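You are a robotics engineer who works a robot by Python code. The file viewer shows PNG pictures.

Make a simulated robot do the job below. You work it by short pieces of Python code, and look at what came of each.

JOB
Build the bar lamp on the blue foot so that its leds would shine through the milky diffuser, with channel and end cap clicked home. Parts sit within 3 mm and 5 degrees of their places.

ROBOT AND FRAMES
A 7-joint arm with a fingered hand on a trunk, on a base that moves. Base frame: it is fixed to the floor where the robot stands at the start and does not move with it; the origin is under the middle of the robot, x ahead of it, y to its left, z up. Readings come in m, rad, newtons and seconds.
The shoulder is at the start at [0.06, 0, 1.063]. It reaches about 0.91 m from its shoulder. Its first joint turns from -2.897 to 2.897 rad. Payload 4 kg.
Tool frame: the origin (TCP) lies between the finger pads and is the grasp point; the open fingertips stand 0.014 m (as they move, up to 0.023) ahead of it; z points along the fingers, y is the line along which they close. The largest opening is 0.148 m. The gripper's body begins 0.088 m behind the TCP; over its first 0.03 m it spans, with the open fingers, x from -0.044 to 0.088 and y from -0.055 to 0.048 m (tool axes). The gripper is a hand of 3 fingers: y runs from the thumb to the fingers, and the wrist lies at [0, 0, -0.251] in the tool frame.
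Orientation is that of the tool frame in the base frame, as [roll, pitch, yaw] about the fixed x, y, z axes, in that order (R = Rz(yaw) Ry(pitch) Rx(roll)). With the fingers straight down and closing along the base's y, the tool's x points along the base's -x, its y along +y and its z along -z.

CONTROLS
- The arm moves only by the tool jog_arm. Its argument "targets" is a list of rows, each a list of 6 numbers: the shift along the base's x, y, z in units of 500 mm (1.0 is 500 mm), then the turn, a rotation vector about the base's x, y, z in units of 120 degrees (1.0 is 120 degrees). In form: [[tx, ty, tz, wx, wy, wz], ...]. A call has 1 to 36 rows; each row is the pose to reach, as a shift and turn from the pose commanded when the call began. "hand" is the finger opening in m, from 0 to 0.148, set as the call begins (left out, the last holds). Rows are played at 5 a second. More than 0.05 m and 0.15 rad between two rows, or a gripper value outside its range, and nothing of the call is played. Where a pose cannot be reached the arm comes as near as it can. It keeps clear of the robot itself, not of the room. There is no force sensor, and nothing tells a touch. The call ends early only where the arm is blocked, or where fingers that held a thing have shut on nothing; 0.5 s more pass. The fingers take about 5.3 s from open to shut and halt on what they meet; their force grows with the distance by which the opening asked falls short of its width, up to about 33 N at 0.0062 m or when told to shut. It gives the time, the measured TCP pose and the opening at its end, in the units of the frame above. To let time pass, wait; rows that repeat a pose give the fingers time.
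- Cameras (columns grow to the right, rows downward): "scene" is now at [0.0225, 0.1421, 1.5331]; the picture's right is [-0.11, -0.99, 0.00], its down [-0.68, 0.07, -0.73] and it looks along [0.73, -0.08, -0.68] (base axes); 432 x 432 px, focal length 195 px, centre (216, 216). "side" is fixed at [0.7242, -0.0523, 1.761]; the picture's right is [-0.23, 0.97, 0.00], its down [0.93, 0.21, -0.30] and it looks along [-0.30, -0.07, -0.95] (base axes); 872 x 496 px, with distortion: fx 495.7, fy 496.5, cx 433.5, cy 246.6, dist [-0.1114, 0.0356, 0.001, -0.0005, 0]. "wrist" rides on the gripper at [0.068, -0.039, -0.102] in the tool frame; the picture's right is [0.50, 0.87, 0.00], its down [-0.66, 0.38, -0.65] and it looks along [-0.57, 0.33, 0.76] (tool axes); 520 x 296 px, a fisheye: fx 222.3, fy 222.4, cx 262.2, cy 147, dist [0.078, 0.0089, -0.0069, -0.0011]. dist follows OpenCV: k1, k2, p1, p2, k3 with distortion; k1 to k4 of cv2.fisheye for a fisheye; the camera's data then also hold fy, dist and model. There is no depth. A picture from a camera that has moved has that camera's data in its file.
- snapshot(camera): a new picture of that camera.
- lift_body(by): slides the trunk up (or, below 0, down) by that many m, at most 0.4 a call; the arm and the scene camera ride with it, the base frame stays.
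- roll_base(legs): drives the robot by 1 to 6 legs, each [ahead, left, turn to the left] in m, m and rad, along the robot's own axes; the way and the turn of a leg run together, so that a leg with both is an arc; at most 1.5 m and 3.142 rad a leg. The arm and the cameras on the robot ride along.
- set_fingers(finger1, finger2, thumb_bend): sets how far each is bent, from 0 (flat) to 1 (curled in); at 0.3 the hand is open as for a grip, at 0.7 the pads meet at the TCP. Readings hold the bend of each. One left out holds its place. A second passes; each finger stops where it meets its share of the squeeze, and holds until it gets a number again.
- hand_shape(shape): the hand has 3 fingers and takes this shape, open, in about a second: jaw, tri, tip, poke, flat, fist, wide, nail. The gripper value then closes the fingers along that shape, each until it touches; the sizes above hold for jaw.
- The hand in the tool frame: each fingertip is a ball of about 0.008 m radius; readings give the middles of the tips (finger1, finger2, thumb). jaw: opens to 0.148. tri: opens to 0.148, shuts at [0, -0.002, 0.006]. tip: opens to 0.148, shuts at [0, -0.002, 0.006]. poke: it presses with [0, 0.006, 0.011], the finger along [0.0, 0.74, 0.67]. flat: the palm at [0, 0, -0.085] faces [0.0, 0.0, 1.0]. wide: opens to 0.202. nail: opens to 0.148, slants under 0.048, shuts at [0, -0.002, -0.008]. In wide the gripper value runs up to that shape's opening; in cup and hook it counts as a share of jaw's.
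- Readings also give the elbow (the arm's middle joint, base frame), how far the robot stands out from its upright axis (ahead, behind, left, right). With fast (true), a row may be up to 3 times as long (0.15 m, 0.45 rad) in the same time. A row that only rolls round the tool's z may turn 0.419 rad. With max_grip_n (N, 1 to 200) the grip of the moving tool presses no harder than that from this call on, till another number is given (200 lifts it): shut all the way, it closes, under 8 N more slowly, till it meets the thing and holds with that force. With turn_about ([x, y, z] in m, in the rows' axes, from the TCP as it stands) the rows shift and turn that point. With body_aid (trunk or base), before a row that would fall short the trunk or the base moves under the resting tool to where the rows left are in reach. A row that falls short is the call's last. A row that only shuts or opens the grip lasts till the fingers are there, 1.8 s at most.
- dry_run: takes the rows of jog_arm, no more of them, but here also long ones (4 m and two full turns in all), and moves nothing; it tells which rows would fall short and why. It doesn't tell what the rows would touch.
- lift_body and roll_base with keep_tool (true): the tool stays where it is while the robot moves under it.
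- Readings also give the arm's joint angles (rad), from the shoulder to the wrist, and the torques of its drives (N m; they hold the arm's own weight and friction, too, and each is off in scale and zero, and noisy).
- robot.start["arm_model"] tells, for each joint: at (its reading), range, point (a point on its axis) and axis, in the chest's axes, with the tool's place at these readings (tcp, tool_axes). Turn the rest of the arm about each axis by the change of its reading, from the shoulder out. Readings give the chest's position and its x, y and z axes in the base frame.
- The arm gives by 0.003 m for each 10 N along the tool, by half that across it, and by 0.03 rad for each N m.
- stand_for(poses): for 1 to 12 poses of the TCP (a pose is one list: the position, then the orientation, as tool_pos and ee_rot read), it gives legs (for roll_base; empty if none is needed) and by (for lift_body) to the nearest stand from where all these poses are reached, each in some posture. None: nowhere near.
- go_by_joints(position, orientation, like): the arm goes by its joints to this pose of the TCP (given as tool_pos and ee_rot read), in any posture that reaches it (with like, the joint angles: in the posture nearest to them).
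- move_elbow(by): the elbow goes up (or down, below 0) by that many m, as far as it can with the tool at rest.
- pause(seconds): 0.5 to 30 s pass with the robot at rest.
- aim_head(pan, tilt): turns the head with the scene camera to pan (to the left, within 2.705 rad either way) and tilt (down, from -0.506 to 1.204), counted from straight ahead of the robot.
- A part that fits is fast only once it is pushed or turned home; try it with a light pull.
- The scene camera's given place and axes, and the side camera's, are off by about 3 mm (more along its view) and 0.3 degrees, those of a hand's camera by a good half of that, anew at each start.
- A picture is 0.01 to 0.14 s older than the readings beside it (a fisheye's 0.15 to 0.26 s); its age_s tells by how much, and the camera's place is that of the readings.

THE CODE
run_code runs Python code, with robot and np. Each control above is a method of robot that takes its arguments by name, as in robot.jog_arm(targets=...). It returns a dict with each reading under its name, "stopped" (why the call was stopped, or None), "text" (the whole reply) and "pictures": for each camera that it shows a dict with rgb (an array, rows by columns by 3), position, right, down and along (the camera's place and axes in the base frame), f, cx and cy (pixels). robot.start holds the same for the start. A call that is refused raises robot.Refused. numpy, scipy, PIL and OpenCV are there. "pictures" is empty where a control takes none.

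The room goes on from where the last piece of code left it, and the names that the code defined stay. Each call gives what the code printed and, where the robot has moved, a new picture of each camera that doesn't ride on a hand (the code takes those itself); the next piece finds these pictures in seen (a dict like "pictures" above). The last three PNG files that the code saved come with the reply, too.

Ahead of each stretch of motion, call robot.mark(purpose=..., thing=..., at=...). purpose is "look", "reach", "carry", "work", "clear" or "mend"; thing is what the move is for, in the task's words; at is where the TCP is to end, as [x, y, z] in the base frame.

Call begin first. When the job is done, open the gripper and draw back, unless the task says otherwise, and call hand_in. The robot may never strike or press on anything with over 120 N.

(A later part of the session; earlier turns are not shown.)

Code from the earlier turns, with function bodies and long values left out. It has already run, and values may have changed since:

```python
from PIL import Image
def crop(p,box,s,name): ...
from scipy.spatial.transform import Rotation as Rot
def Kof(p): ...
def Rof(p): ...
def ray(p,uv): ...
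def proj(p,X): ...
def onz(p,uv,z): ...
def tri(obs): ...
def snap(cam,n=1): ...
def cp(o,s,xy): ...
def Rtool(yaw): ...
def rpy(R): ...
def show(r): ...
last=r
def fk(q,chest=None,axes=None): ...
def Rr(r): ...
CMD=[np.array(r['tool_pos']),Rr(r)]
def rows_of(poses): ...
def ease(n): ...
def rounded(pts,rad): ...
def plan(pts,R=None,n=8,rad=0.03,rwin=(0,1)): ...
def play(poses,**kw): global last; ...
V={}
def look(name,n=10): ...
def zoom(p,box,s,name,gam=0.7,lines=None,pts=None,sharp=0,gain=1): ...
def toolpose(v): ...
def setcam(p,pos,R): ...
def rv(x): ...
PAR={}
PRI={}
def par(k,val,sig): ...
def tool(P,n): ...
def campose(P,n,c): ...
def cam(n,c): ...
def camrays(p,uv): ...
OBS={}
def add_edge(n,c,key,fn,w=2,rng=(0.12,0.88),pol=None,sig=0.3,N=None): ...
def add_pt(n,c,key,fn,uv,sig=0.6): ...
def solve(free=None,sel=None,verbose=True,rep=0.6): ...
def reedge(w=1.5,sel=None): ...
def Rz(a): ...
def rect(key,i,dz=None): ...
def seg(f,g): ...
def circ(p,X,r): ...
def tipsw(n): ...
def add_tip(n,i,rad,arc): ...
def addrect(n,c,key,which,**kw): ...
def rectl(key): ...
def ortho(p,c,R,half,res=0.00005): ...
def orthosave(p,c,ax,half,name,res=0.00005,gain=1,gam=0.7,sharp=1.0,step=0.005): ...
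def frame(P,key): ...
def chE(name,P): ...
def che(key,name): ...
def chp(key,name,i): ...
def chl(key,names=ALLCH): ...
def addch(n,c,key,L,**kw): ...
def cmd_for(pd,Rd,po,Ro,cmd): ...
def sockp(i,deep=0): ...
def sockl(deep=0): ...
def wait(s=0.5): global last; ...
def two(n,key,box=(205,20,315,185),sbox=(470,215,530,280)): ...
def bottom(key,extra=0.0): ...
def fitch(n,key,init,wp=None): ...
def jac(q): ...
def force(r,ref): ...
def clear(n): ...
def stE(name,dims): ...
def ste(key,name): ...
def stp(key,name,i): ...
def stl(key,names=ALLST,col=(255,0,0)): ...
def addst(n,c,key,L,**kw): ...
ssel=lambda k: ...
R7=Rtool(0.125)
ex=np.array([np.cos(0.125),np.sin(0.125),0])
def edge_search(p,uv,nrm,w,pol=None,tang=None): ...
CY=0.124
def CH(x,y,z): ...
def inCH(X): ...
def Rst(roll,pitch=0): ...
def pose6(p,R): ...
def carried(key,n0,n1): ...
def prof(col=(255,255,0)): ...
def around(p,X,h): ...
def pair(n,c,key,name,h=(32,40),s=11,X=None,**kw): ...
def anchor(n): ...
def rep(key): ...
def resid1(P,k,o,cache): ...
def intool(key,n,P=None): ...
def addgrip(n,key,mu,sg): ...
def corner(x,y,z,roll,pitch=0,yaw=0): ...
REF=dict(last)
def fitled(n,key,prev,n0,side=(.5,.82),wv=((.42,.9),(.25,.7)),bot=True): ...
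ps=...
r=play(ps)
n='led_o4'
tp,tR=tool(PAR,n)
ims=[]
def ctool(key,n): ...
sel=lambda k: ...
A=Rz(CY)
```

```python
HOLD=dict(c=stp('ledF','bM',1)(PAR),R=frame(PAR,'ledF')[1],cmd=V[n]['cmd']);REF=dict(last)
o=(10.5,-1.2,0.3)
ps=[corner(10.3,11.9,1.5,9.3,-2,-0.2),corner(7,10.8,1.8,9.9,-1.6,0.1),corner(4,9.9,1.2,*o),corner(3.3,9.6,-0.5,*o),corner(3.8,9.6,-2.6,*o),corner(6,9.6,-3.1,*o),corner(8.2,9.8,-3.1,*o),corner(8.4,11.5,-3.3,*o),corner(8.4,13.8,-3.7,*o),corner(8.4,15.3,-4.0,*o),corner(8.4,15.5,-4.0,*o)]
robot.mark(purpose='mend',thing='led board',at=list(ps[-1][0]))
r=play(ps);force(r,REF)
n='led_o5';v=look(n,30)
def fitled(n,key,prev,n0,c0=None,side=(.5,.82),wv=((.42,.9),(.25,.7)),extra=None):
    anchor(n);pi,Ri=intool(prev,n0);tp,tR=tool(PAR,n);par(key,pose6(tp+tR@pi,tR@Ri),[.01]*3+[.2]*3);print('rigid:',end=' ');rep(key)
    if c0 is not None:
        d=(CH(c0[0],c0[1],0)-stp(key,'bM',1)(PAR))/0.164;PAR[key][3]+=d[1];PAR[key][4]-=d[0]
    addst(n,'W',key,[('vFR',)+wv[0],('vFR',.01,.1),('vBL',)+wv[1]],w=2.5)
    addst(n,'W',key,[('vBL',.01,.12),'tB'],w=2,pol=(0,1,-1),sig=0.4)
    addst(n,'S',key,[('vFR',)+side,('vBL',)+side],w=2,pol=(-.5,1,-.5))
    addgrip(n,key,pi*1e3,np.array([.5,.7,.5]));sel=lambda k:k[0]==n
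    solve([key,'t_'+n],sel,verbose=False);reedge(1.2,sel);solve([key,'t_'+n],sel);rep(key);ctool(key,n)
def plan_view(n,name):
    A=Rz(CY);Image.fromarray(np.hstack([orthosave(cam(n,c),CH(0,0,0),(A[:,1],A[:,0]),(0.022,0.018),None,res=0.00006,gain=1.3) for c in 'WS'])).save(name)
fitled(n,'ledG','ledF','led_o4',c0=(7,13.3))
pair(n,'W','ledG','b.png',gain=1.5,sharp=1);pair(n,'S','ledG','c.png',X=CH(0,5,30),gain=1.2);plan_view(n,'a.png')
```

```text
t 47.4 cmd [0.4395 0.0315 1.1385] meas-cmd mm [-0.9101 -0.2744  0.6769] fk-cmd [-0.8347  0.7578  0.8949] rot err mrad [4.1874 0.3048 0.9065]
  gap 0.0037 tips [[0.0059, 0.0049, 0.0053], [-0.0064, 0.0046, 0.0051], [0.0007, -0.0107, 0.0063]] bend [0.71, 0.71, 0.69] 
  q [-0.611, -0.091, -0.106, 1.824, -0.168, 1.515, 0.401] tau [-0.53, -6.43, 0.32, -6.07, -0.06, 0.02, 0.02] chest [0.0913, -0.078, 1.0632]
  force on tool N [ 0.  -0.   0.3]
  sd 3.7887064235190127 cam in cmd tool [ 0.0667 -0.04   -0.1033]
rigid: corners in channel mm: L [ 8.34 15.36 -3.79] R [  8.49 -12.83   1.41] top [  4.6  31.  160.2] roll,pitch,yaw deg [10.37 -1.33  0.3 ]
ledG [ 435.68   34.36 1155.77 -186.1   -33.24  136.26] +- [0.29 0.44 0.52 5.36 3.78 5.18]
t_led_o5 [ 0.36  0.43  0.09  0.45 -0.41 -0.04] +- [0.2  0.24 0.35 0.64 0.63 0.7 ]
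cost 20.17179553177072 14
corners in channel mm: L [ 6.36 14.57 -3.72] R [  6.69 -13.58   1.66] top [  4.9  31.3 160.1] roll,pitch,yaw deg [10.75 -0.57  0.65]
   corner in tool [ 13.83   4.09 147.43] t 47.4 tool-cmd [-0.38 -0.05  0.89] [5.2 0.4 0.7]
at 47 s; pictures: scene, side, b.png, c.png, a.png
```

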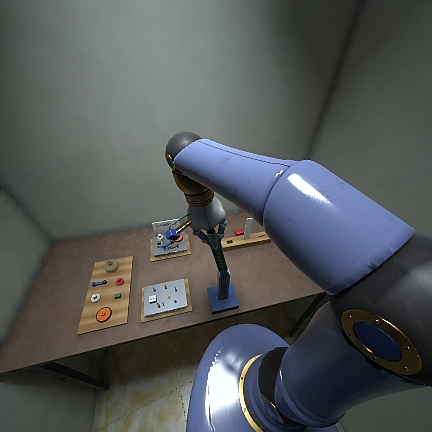

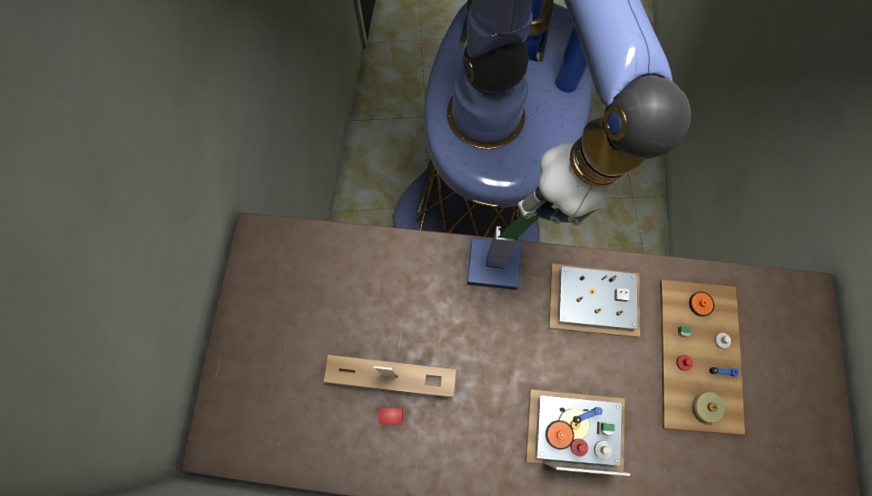

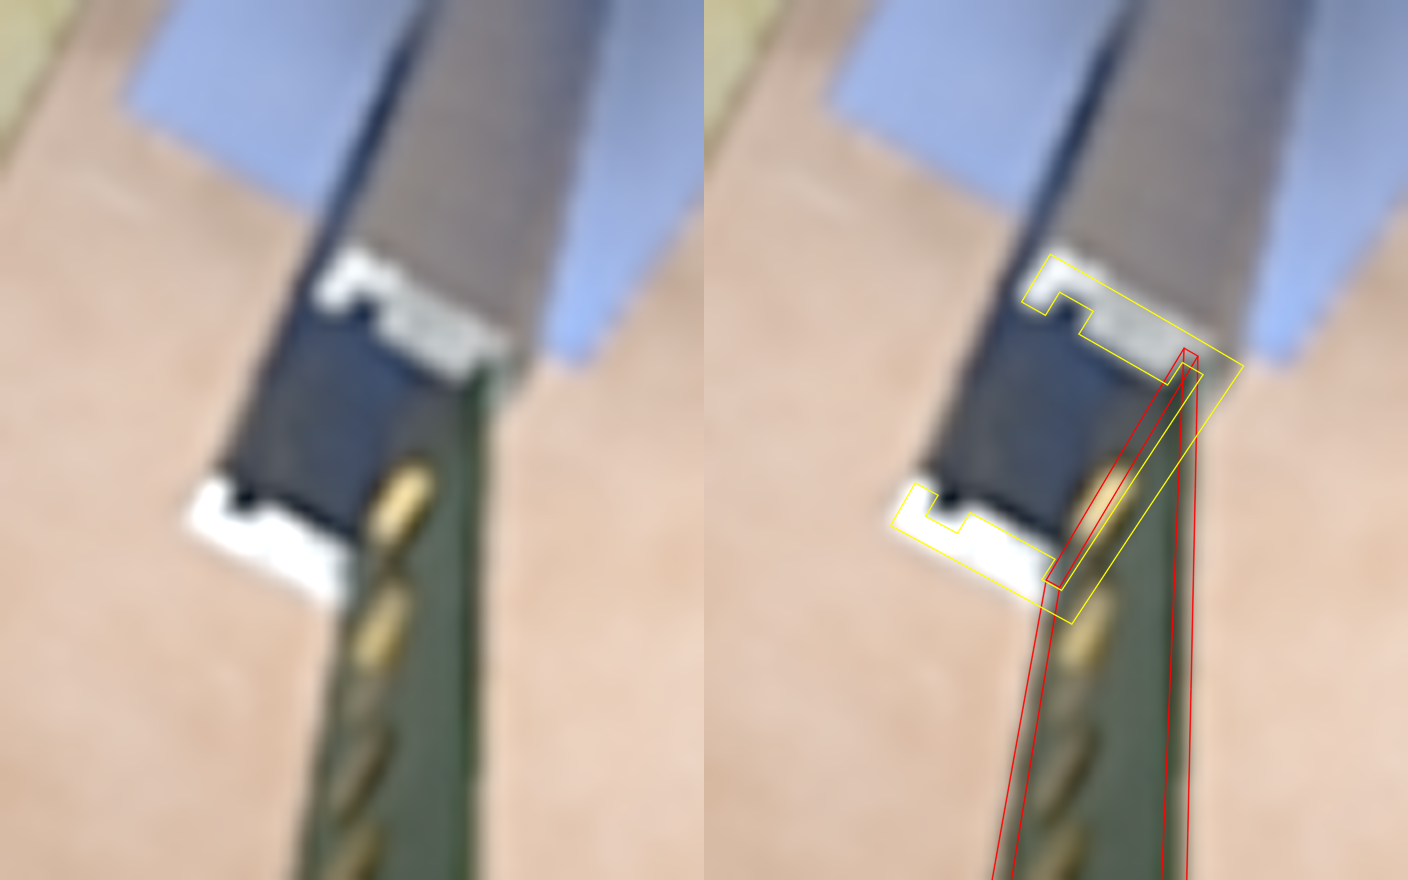

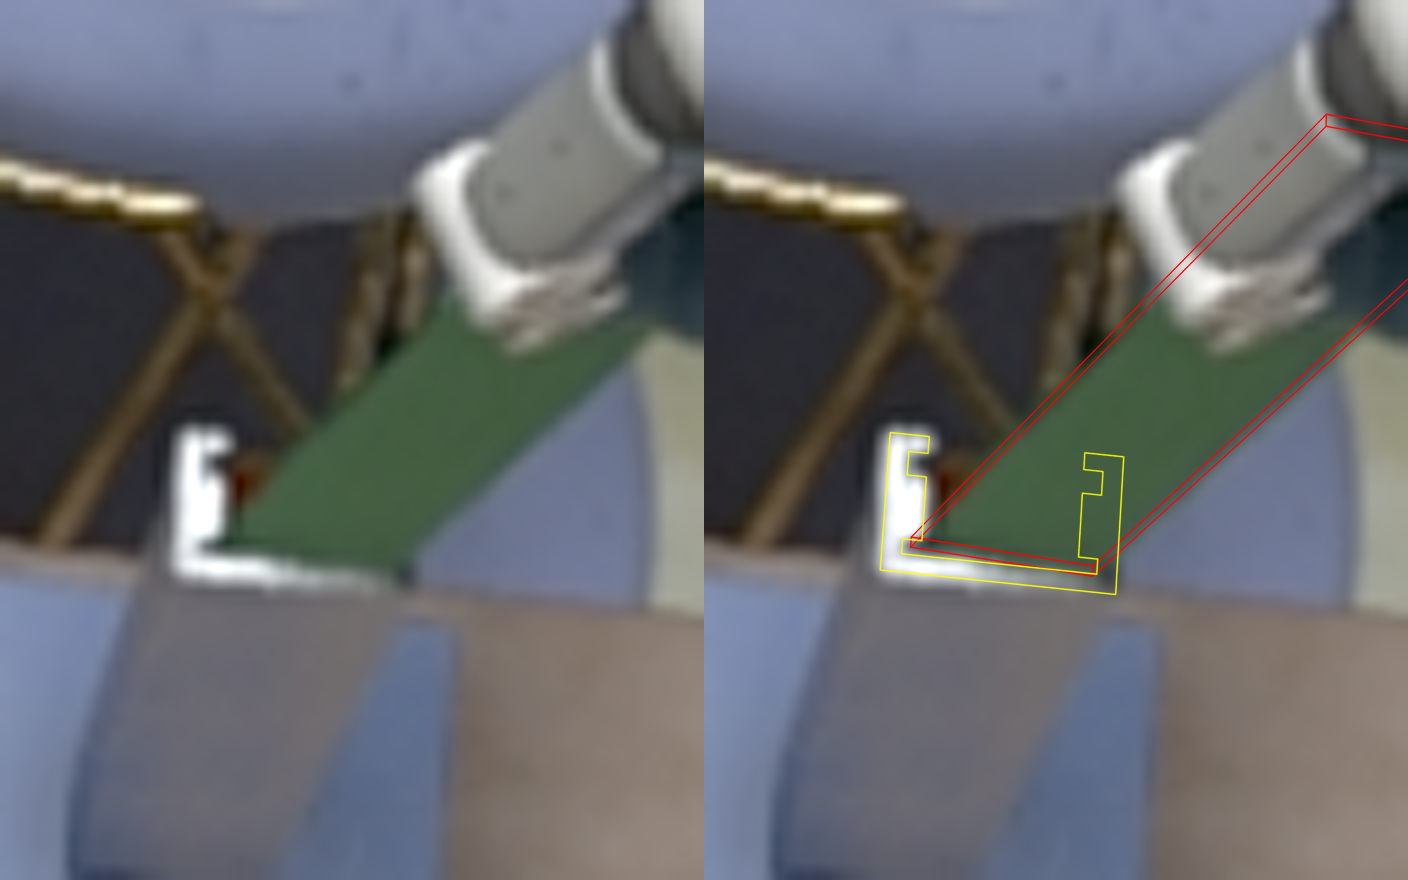

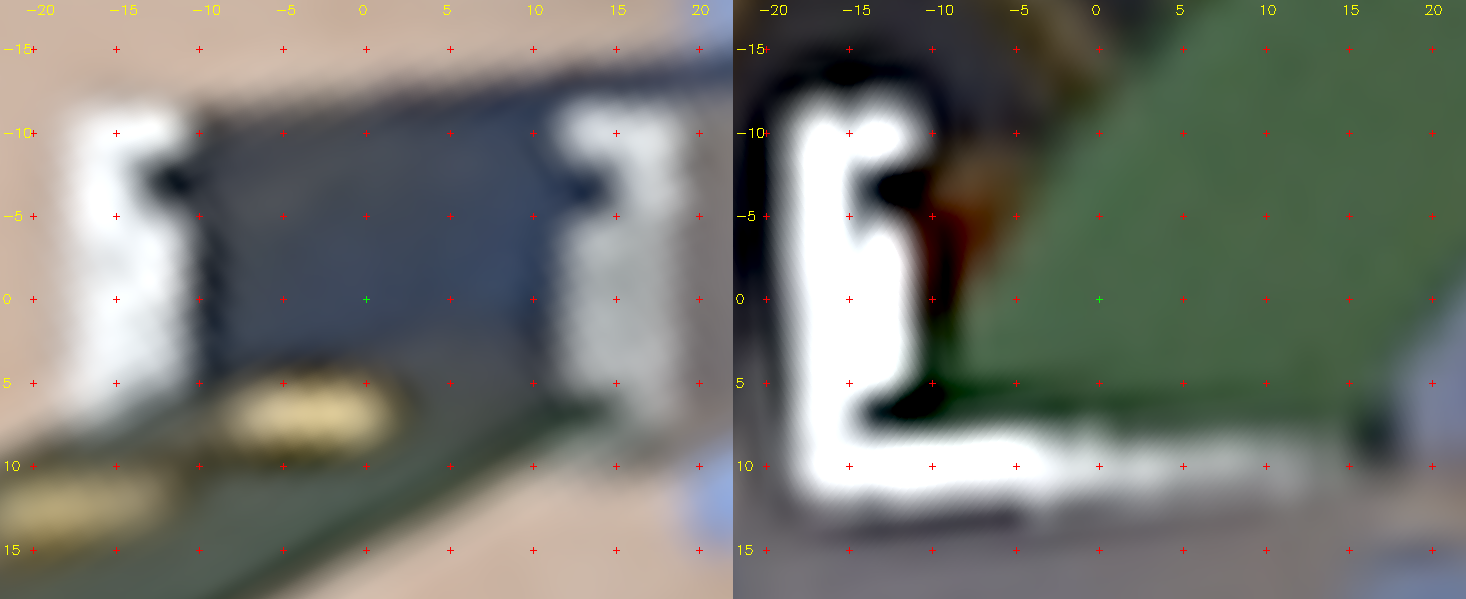

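```python
ps=[corner(8.4-0.3*u,15.5+0.6*u,-4.0,10.5*(1-u),-1.2+0.7*u,0.2) for u in ease(7)]
ps+=[corner(8.0,15.9,z,0,-0.5,0.2) for z in (-5.2,-6.5,-7)]
robot.mark(purpose='carry',thing='led board',at=list(ps[-1][0]))
r=play(ps);force(r,REF)
n='led_o6';v=look(n,30)
fitled(n,'ledH','ledG','led_o5',c0=(6.6,14.7),side=(.6,.82))
pair(n,'W','ledH','b.png',gain=1.5,sharp=1);plan_view(n,'a.png')
```

```text
t 49.5 cmd [0.4443 0.0053 1.1353] meas-cmd mm [-0.9966 -1.0985  0.1774] fk-cmd [-1.0208 -0.7255  0.4014] rot err mrad [2.7419 2.2049 2.6103]
  gap 0.0037 tips [[0.0059, 0.0049, 0.0053], [-0.0064, 0.0046, 0.0051], [0.0007, -0.0107, 0.0063]] bend [0.71, 0.71, 0.69] 
  q [-0.532, -0.136, -0.229, 1.864, -0.026, 1.464, 0.183] tau [-0.3, -6.02, 0.42, -6.27, 0.02, 0.01, 0.03] chest [0.0913, -0.0781, 1.0632]
  force on tool N [-0.1 -0.3  0.4]
  sd 4.298354020206554 cam in cmd tool [ 0.0654 -0.0397 -0.1034]
rigid: corners in channel mm: L [ 5.91 14.1  -7.24] R [  6.35 -14.56  -7.04] top [  6.8   1.  157. ] roll,pitch,yaw deg [0.42 0.23 0.89]
ledH [ 441.22    4.56 1152.64   -6.93    0.13  140.03] +- [0.28 0.39 0.56 3.86 2.81 5.17]
t_led_o6 [ 0.35  0.94 -0.01  0.73 -0.4  -0.1 ] +- [0.2  0.21 0.37 0.64 0.63 0.7 ]
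cost 24.225964846761205 14
corners in channel mm: L [ 6.31 14.24 -7.17] R [  6.77 -14.42  -6.97] top [  6.7   1.  157. ] roll,pitch,yaw deg [0.39 0.06 0.92]
   corner in tool [ 13.93   4.49 147.36] t 49.5 tool-cmd [-0.15 -0.73  0.55] [3.4 1.2 2.5]
at 50 s; pictures: scene, side, b.png, a.png
```

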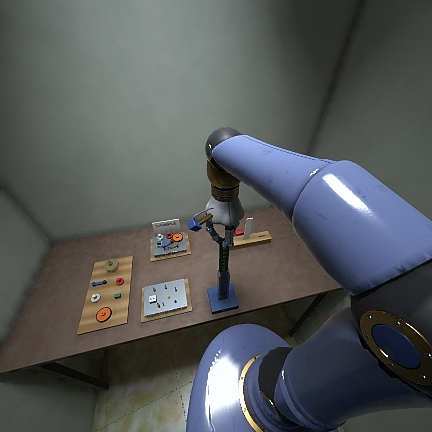

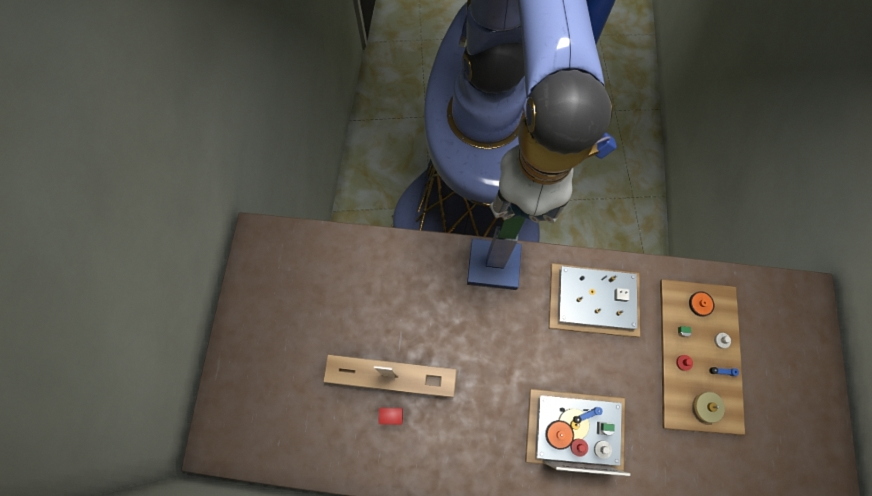

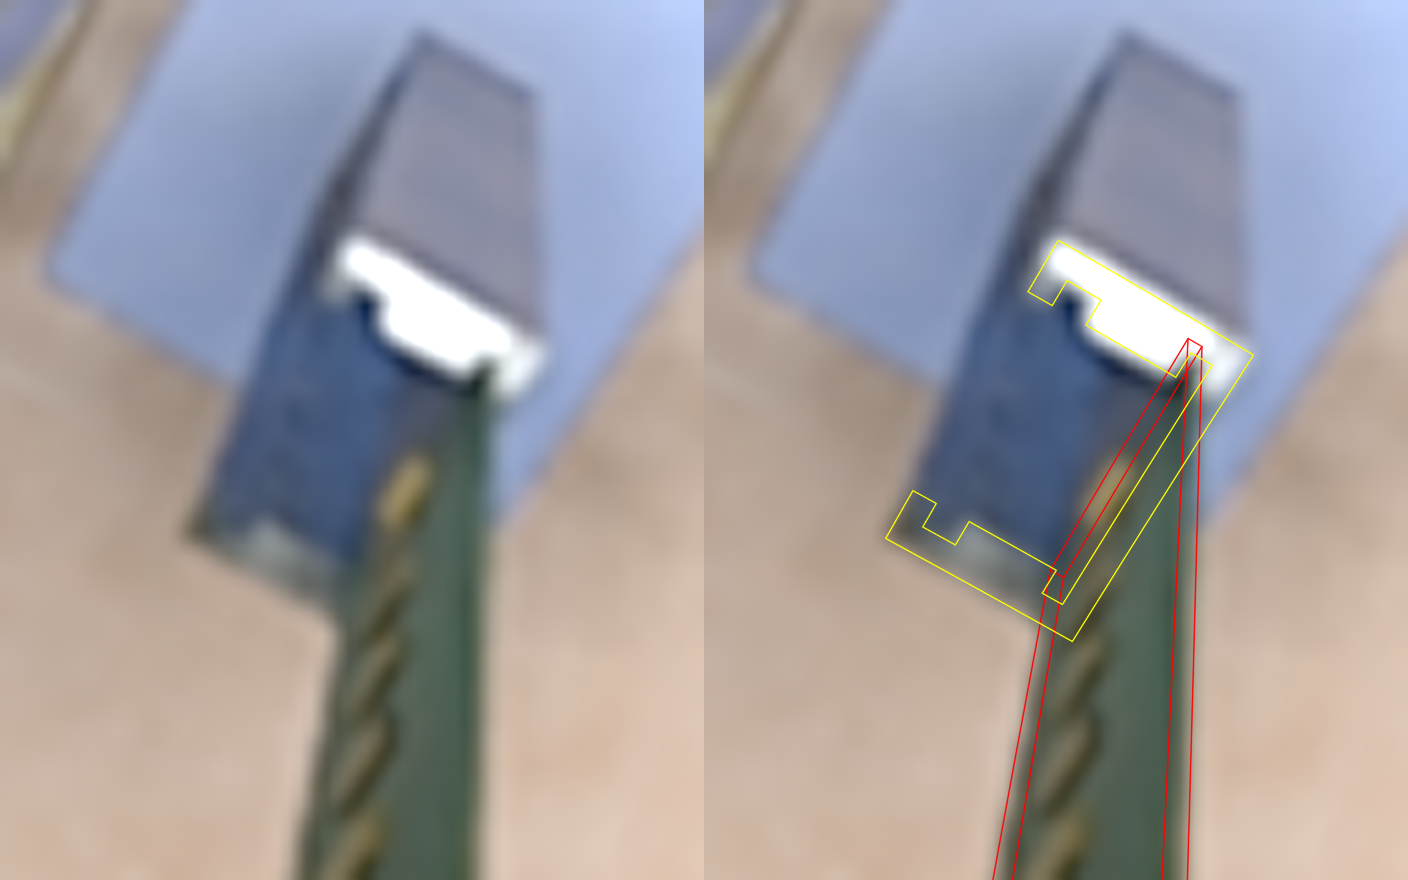

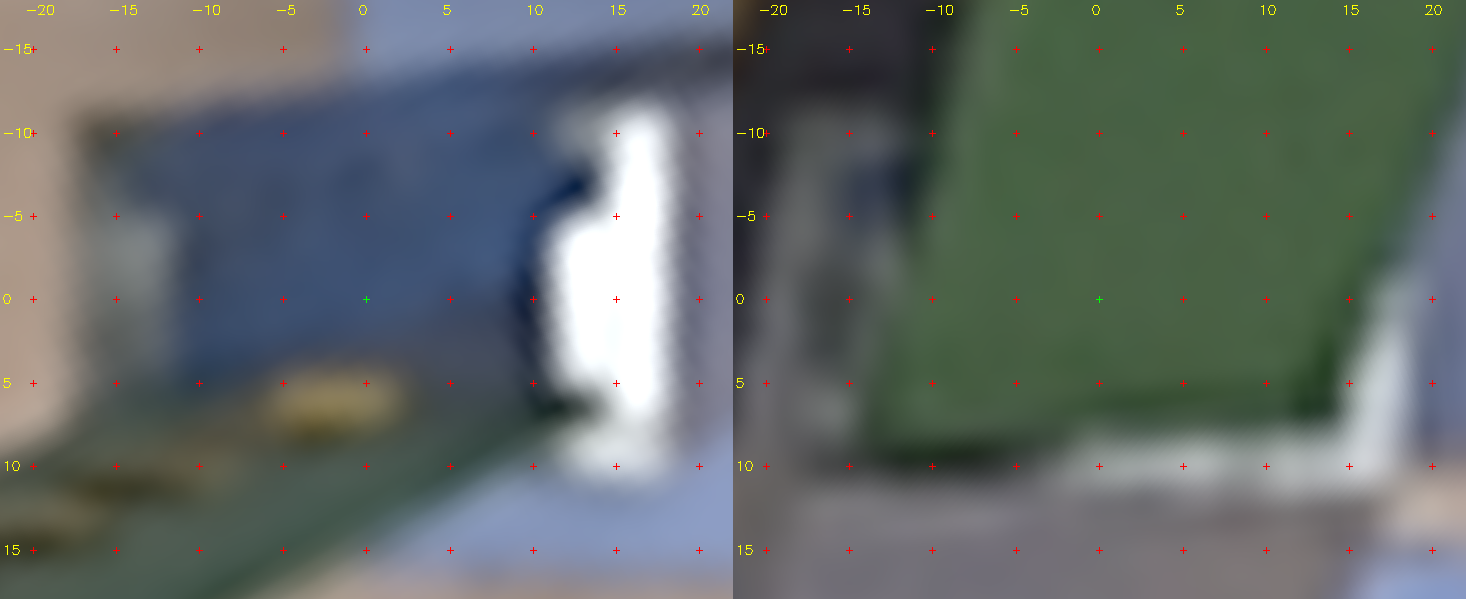

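```python
d=Rz(CY)@[0,-0.0009,0];pc=CMD[0]+d+[0,0,-0.1235]
robot.mark(purpose='carry',thing='led board',at=list(pc))
r=play(plan([CMD[0]+d+[0,0,-0.012],pc],n=11,rad=0.01));force(r,V['ch_free']['r'])
n='led_o7';v=look(n,20)
zoom(cam(n,'W'),(170,0,350,190),6,'a.png',lines=prof(),gain=1.5)
zoom(cam(n,'C'),(200,245,250,320),14,'c.png',gain=1.5)
```

```text
t 52.0 cmd [0.4444 0.0044 1.0118] meas-cmd mm [-2.2079 -0.7054  0.8774] fk-cmd [-1.4467  0.8655  1.2731] rot err mrad [0.758  1.9518 2.6084]
  gap 0.0031 tips [[0.0064, 0.0055, 0.006], [-0.006, 0.0045, 0.0051], [0.0007, -0.0107, 0.0063]] bend [0.7, 0.7, 0.69] 
  q [-0.511, -0.047, -0.229, 2.166, -0.007, 1.072, 0.161] tau [-0.31, -6.92, 0.17, -5.27, 0.09, 0.24, -0.01] chest [0.0914, -0.0781, 1.0631]
  force on tool N [ 2.1  0.9 -3.2]
  sd 4.78146314493679 cam in cmd tool [ 0.0665 -0.04   -0.1036]
at 52 s; pictures: scene, side, a.png, c.png
```

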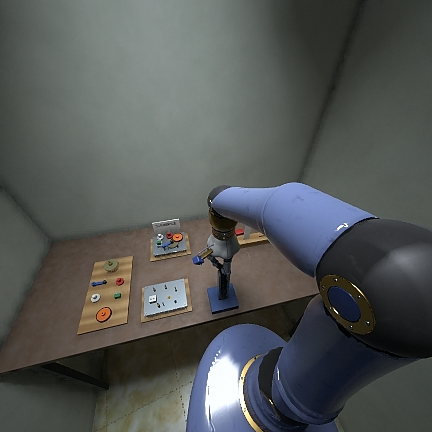

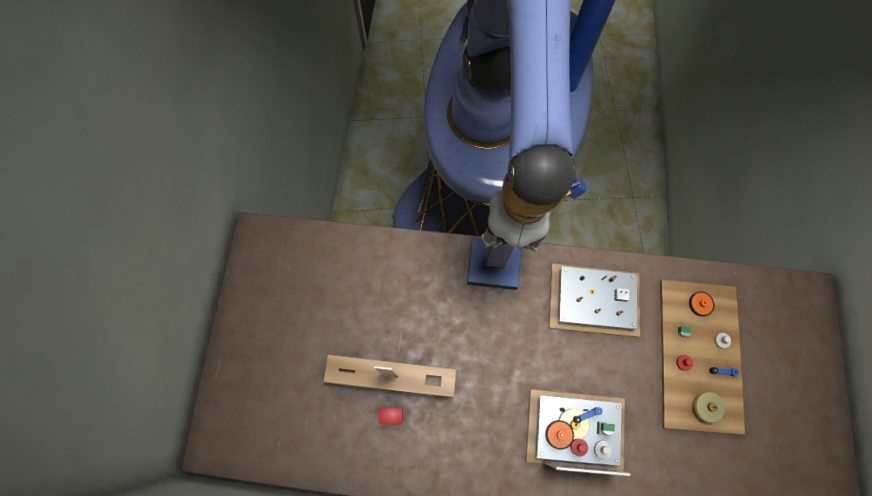

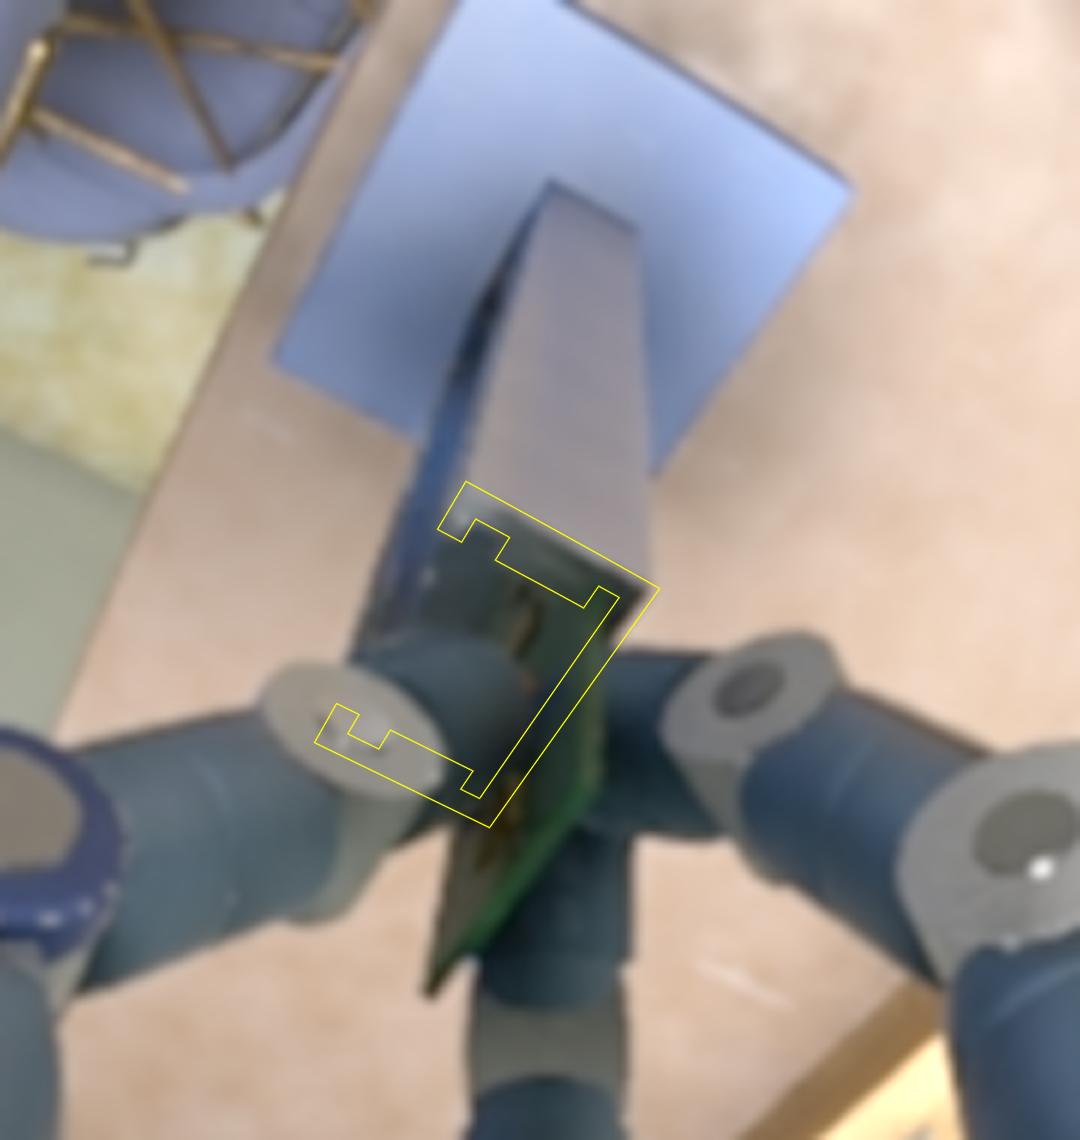

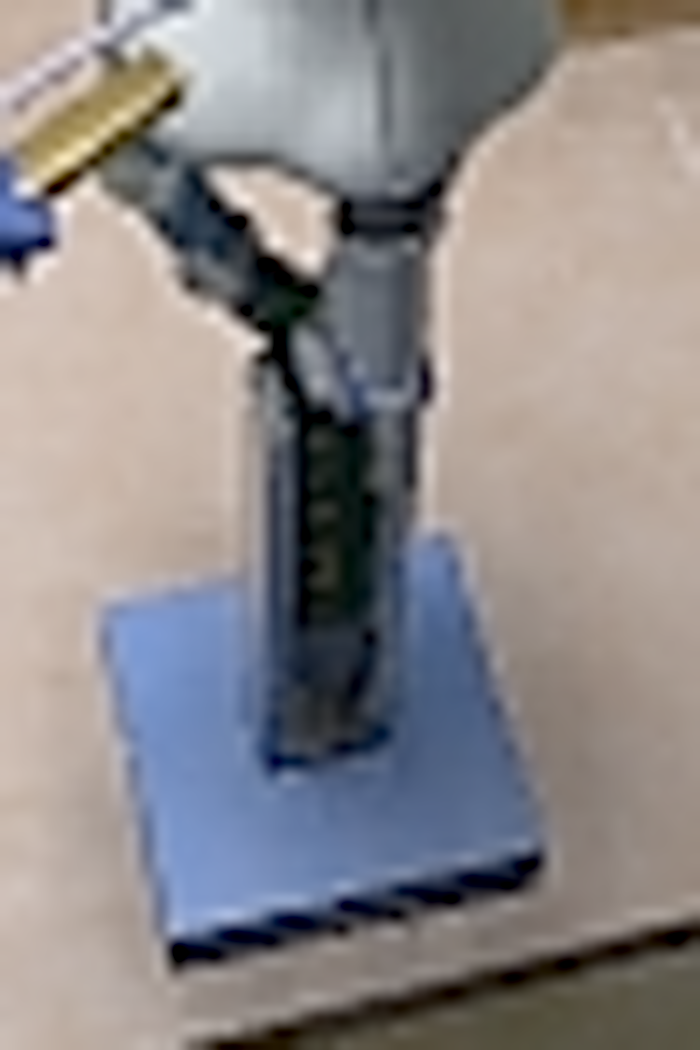

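```python
robot.mark(purpose='clear',thing='led board',at=list(CMD[0]+[0,0,0.016]))
r=play([(CMD[0]+[0,0,z],CMD[1]) for z in (0,0,0.001,0.004,0.009,0.014,0.016)],hand=0.028)
n='led_free';v=look(n,30)
zoom(cam(n,'W'),(190,0,330,150),7,'a.png',gain=1.7,sharp=1)
zoom(cam(n,'C'),(200,245,250,320),14,'c.png',gain=1.5)
```

```text
t 54.7 cmd [0.4444 0.0044 1.0278] meas-cmd mm [-1.5079 -1.0054  0.7774] fk-cmd [-0.8919  1.1689  0.7936] rot err mrad [ 2.2552 -1.8906  1.6293]
  gap 0.0275 tips [[0.0186, 0.0106, 0.0061], [-0.0188, 0.01, 0.0054], [-0.0003, -0.0218, 0.0056]] bend [0.62, 0.62, 0.62] 
  q [-0.511, -0.065, -0.225, 2.133, -0.012, 1.122, 0.164] tau [-0.22, -6.2, 0.22, -6.11, 0.08, 0.11, -0.03] chest [0.0912, -0.0781, 1.0632]
  sd 4.240072060390814 cam in cmd tool [ 0.0671 -0.04   -0.1014]
at 55 s; pictures: scene, side, a.png, c.png
```

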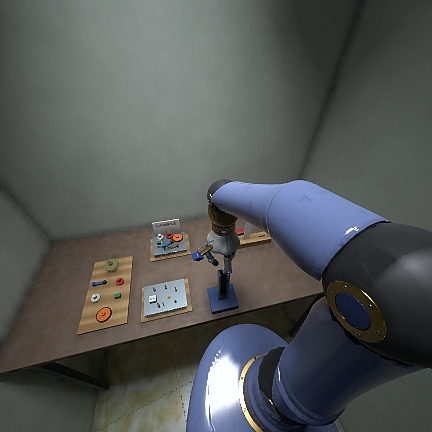

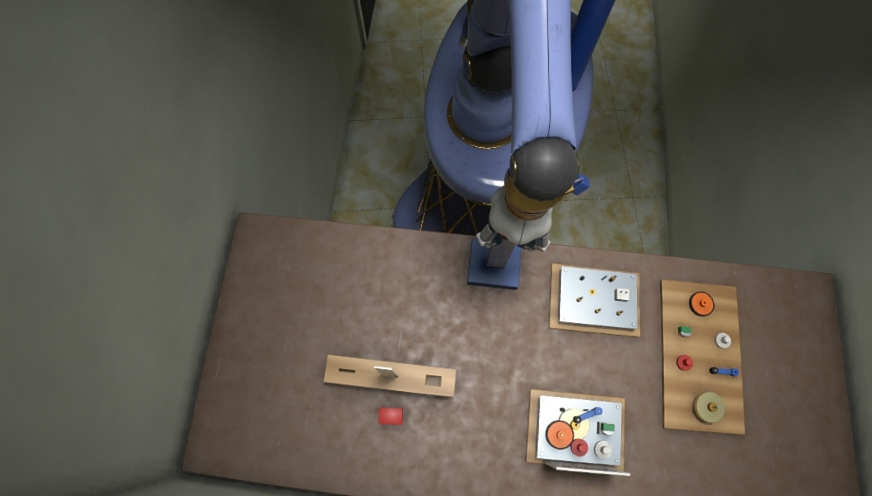

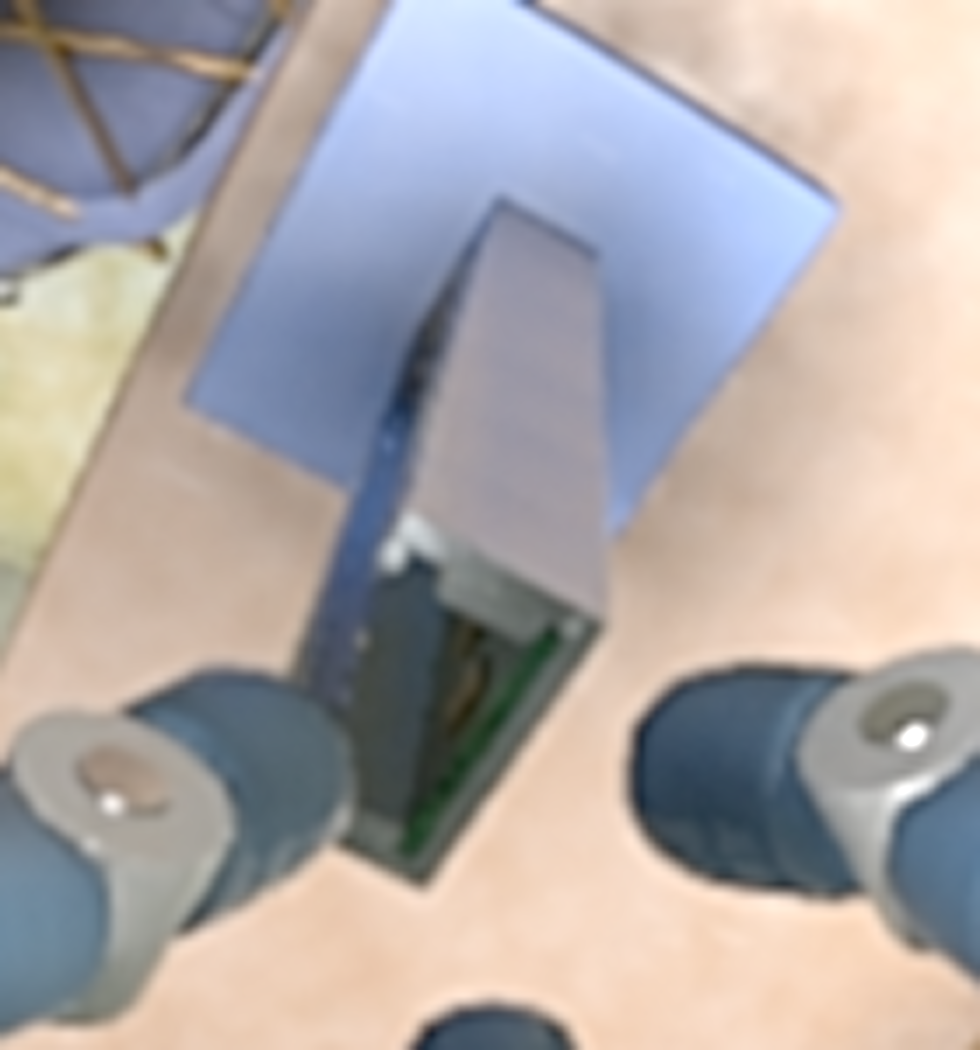

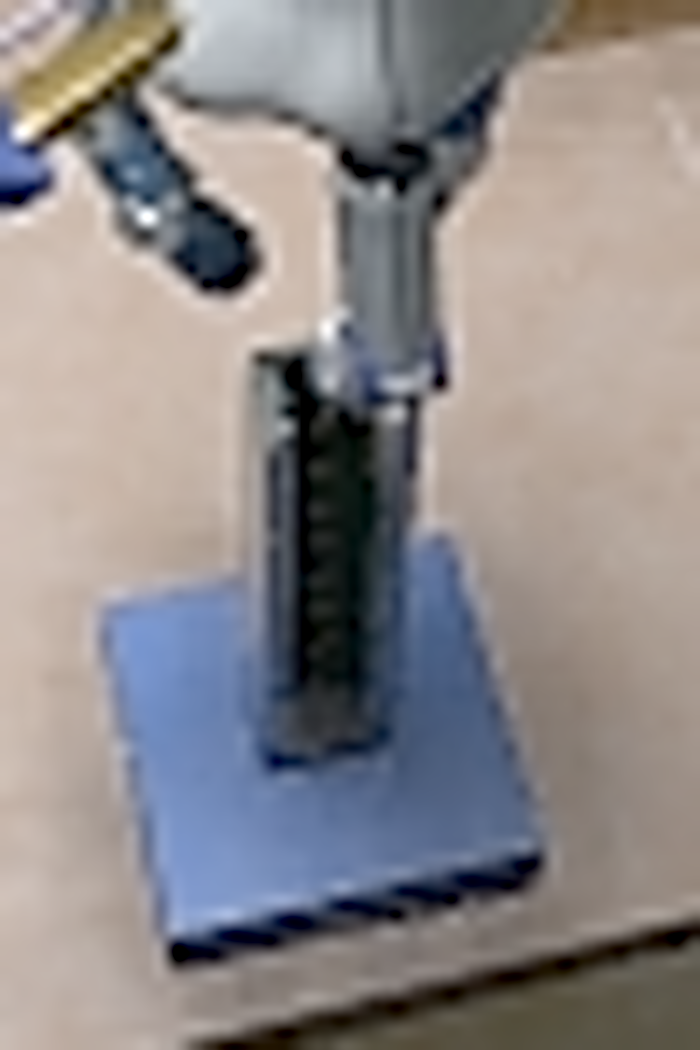

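```python
g=np.array([0.6908,-0.1436,0.998])+0.0037*ex
robot.mark(purpose='reach',thing='diffuser',at=list(g))
r=play(plan([[g[0]-0.03,g[1]+0.017,1.034],g],R7,n=12,rad=0.06,rwin=(0,0.9)))
n='dif_hover';v=look(n,24)
tool(PAR,n);addrect(n,'W','rack',[(0,.03,.7),(2,.25,.7),(3,.05,.95)],pol=(1,.5,-.7))
zoom(cam(n,'W'),(150,0,410,180),5,'a.png',lines=stl('difA')+[rectl('rack')],gain=1.2)
zoom(cam(n,'S'),(475,215,530,280),16,'b.png',gain=1.0,gam=1)
zoom(cam(n,'C'),(200,255,250,320),16,'c.png',gain=1.5)
```

```text
t 57.6 cmd [ 0.6945 -0.1431  0.998 ] meas-cmd mm [-2.2711 -0.6613  0.6   ] fk-cmd [-2.2001 -1.5466  0.6245] rot err mrad [-1.1916  1.4548  1.2029]
  gap 0.0275 tips [[0.0186, 0.0106, 0.0061], [-0.0188, 0.01, 0.0054], [-0.0003, -0.0218, 0.0056]] bend [0.62, 0.62, 0.62] 
  q [-0.131, 0.658, -0.419, 1.257, 0.26, 1.281, -0.412] tau [-0.41, -16.26, -1.84, -5.9, 0.02, -0.05, 0.01] chest [0.0909, -0.0788, 1.0623]
  sd 4.517202640412256 cam in cmd tool [ 0.0666 -0.0393 -0.1021]
at 58 s; pictures: scene, side, a.png, b.png, c.png
```

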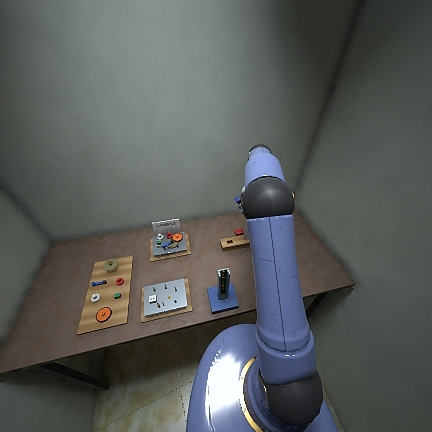

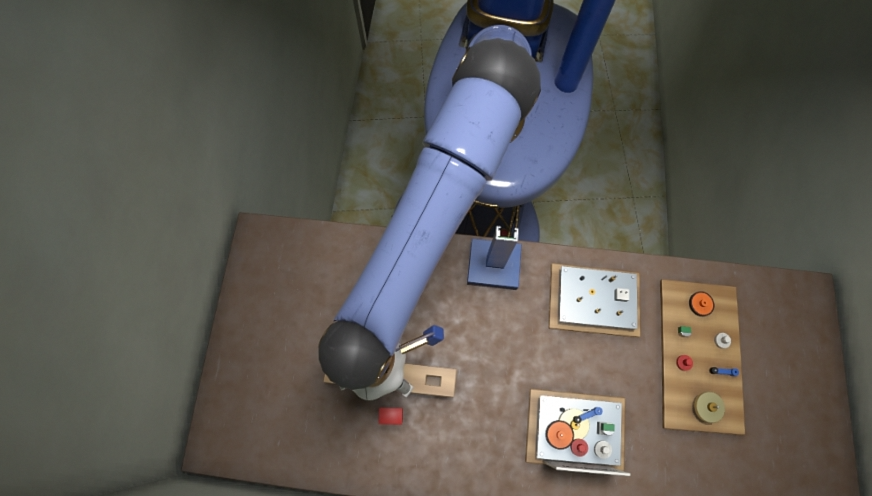

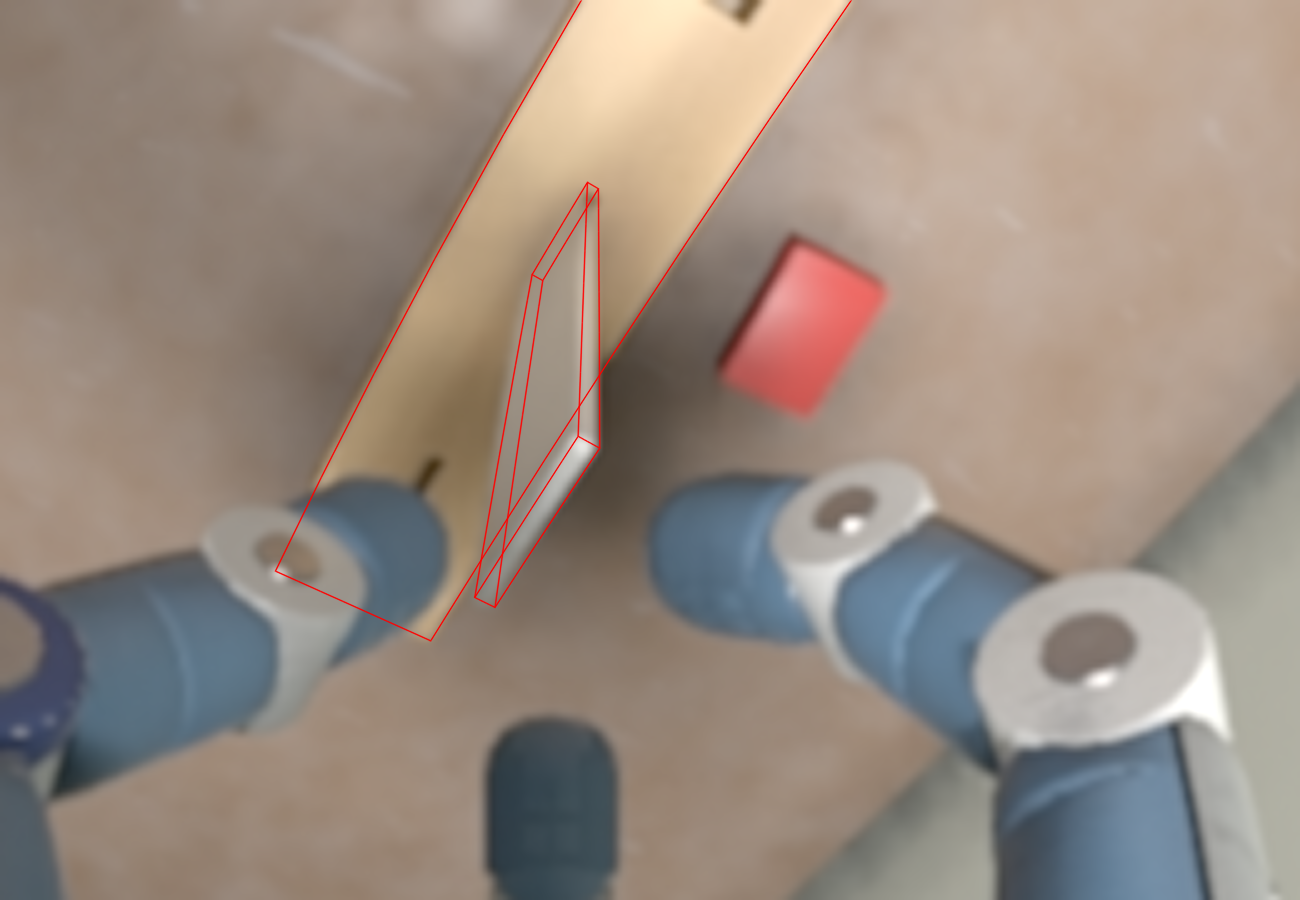

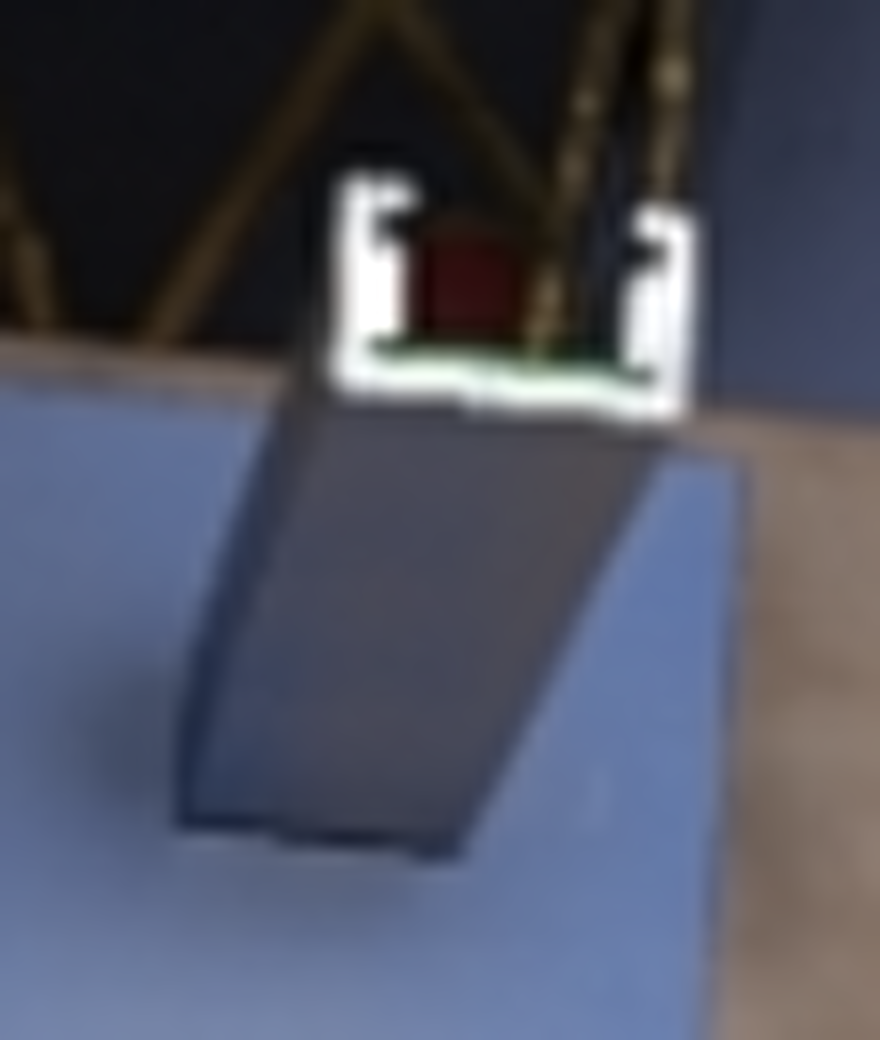

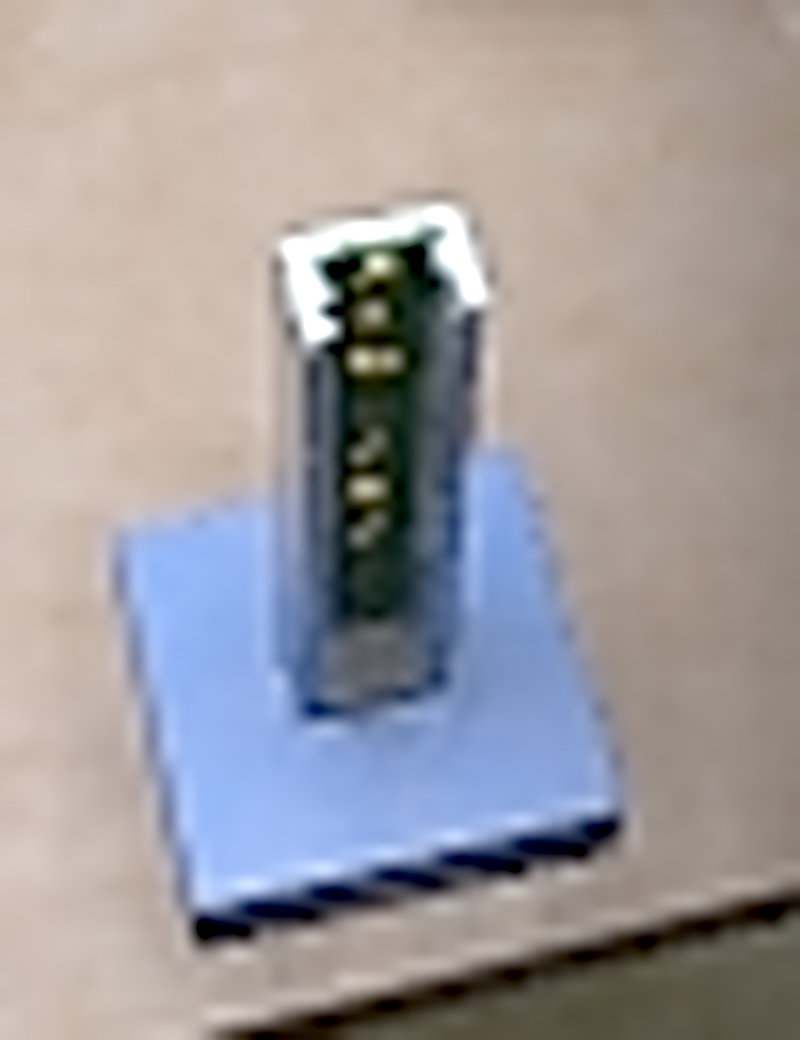

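```python
PAR['difd'][:]=[0.003,0.0287,0.1641];PRI['difd']=(PAR['difd'].copy(),np.array([.0001,.0002,.0003]))
addst(n,'W','difA',[('vBL',.03,.2),('vBL',.4,.8),('vFR',.15,.75),('tB',.1,.9),('tF',.4,.9),('tL',.3,.7)],w=1.5)
sel=lambda k:k[0]==n or k[2].startswith('difA')
solve(['difA','t_'+n],sel,verbose=False);reedge(1.2,lambda k:k[0]==n);solve(['difA','t_'+n],sel)
tp,tR=tool(PAR,n);p,R=frame(PAR,'difA');gp=p+R@[0,0,-0.014];print('tool-cmd',(tp-CMD[0])*1e3,'grip point in tool',(gp-tp)@tR*1e3)
g=CMD[0]+gp-(tp+tR@[0,-0.0048,0.006]);print(g)
assert np.linalg.norm((g-CMD[0])[:2])<0.005 and -0.04<g[2]-CMD[0][2]<-0.03
robot.mark(purpose='reach',thing='diffuser',at=list(g))
r=play(plan([g],n=5),hand=0.021)
r=play([(CMD[0],CMD[1])],hand=0.0,max_grip_n=8)
n='dif_grip';v=look(n,24)
zoom(cam(n,'W'),(170,0,350,190),6,'a.png',lines=stl('difA'),gain=1.2)
```

```text
difA [ 690.2  -143.43  969.96   -5.89  -33.46  125.27] +- [0.33 0.29 0.72 3.8  3.7  5.63]
t_dif_hover [0.44 0.21 0.07 0.18 0.   0.18] +- [0.16 0.22 0.34 0.66 0.65 0.69]
  big ('dif_hover', 'W', 'rack_e3_0.05') 7 0.12 0.59
cost 54.71973203625742 24
tool-cmd [-0.6132 -0.8762  0.3376] grip point in tool [ 0.9661 -3.0048 42.3723]
[ 0.6961 -0.142   0.9616]
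t 59.0 cmd [ 0.6961 -0.142   0.9616] meas-cmd mm [-2.8546 -1.1815 -0.4223] fk-cmd [-1.0747 -0.198   1.249 ] rot err mrad [-1.1916  1.4548  1.2029]
  gap 0.0217 tips [[0.0158, 0.0088, 0.006], [-0.0162, 0.0091, 0.0055], [0.0004, -0.0184, 0.0058]] bend [0.65, 0.64, 0.64] 
  q [-0.131, 0.691, -0.403, 1.312, 0.271, 1.19, -0.417] tau [-0.48, -17.53, -1.79, -5.76, 0.05, -0.06, -0.02] chest [0.091, -0.0788, 1.0623]
t 60.7 cmd [ 0.6961 -0.142   0.9616] meas-cmd mm [-3.0546 -1.0815 -0.2223] fk-cmd [-1.6452 -0.0652  1.315 ] rot err mrad [-1.1916  1.4548  1.2029]
  gap 0.002 tips [[0.007, 0.0049, 0.0051], [-0.0058, 0.0054, 0.0067], [-0.0008, -0.0091, 0.0059]] bend [0.7, 0.7, 0.69] 
  q [-0.131, 0.691, -0.403, 1.312, 0.271, 1.192, -0.417] tau [-0.13, -16.84, -1.86, -6.19, 0.04, 0.02, 0.0] chest [0.0909, -0.0788, 1.0623]
  sd 4.599172670116372 cam in cmd tool [ 0.0678 -0.0411 -0.1022]
at 61 s; pictures: scene, side, a.png
```

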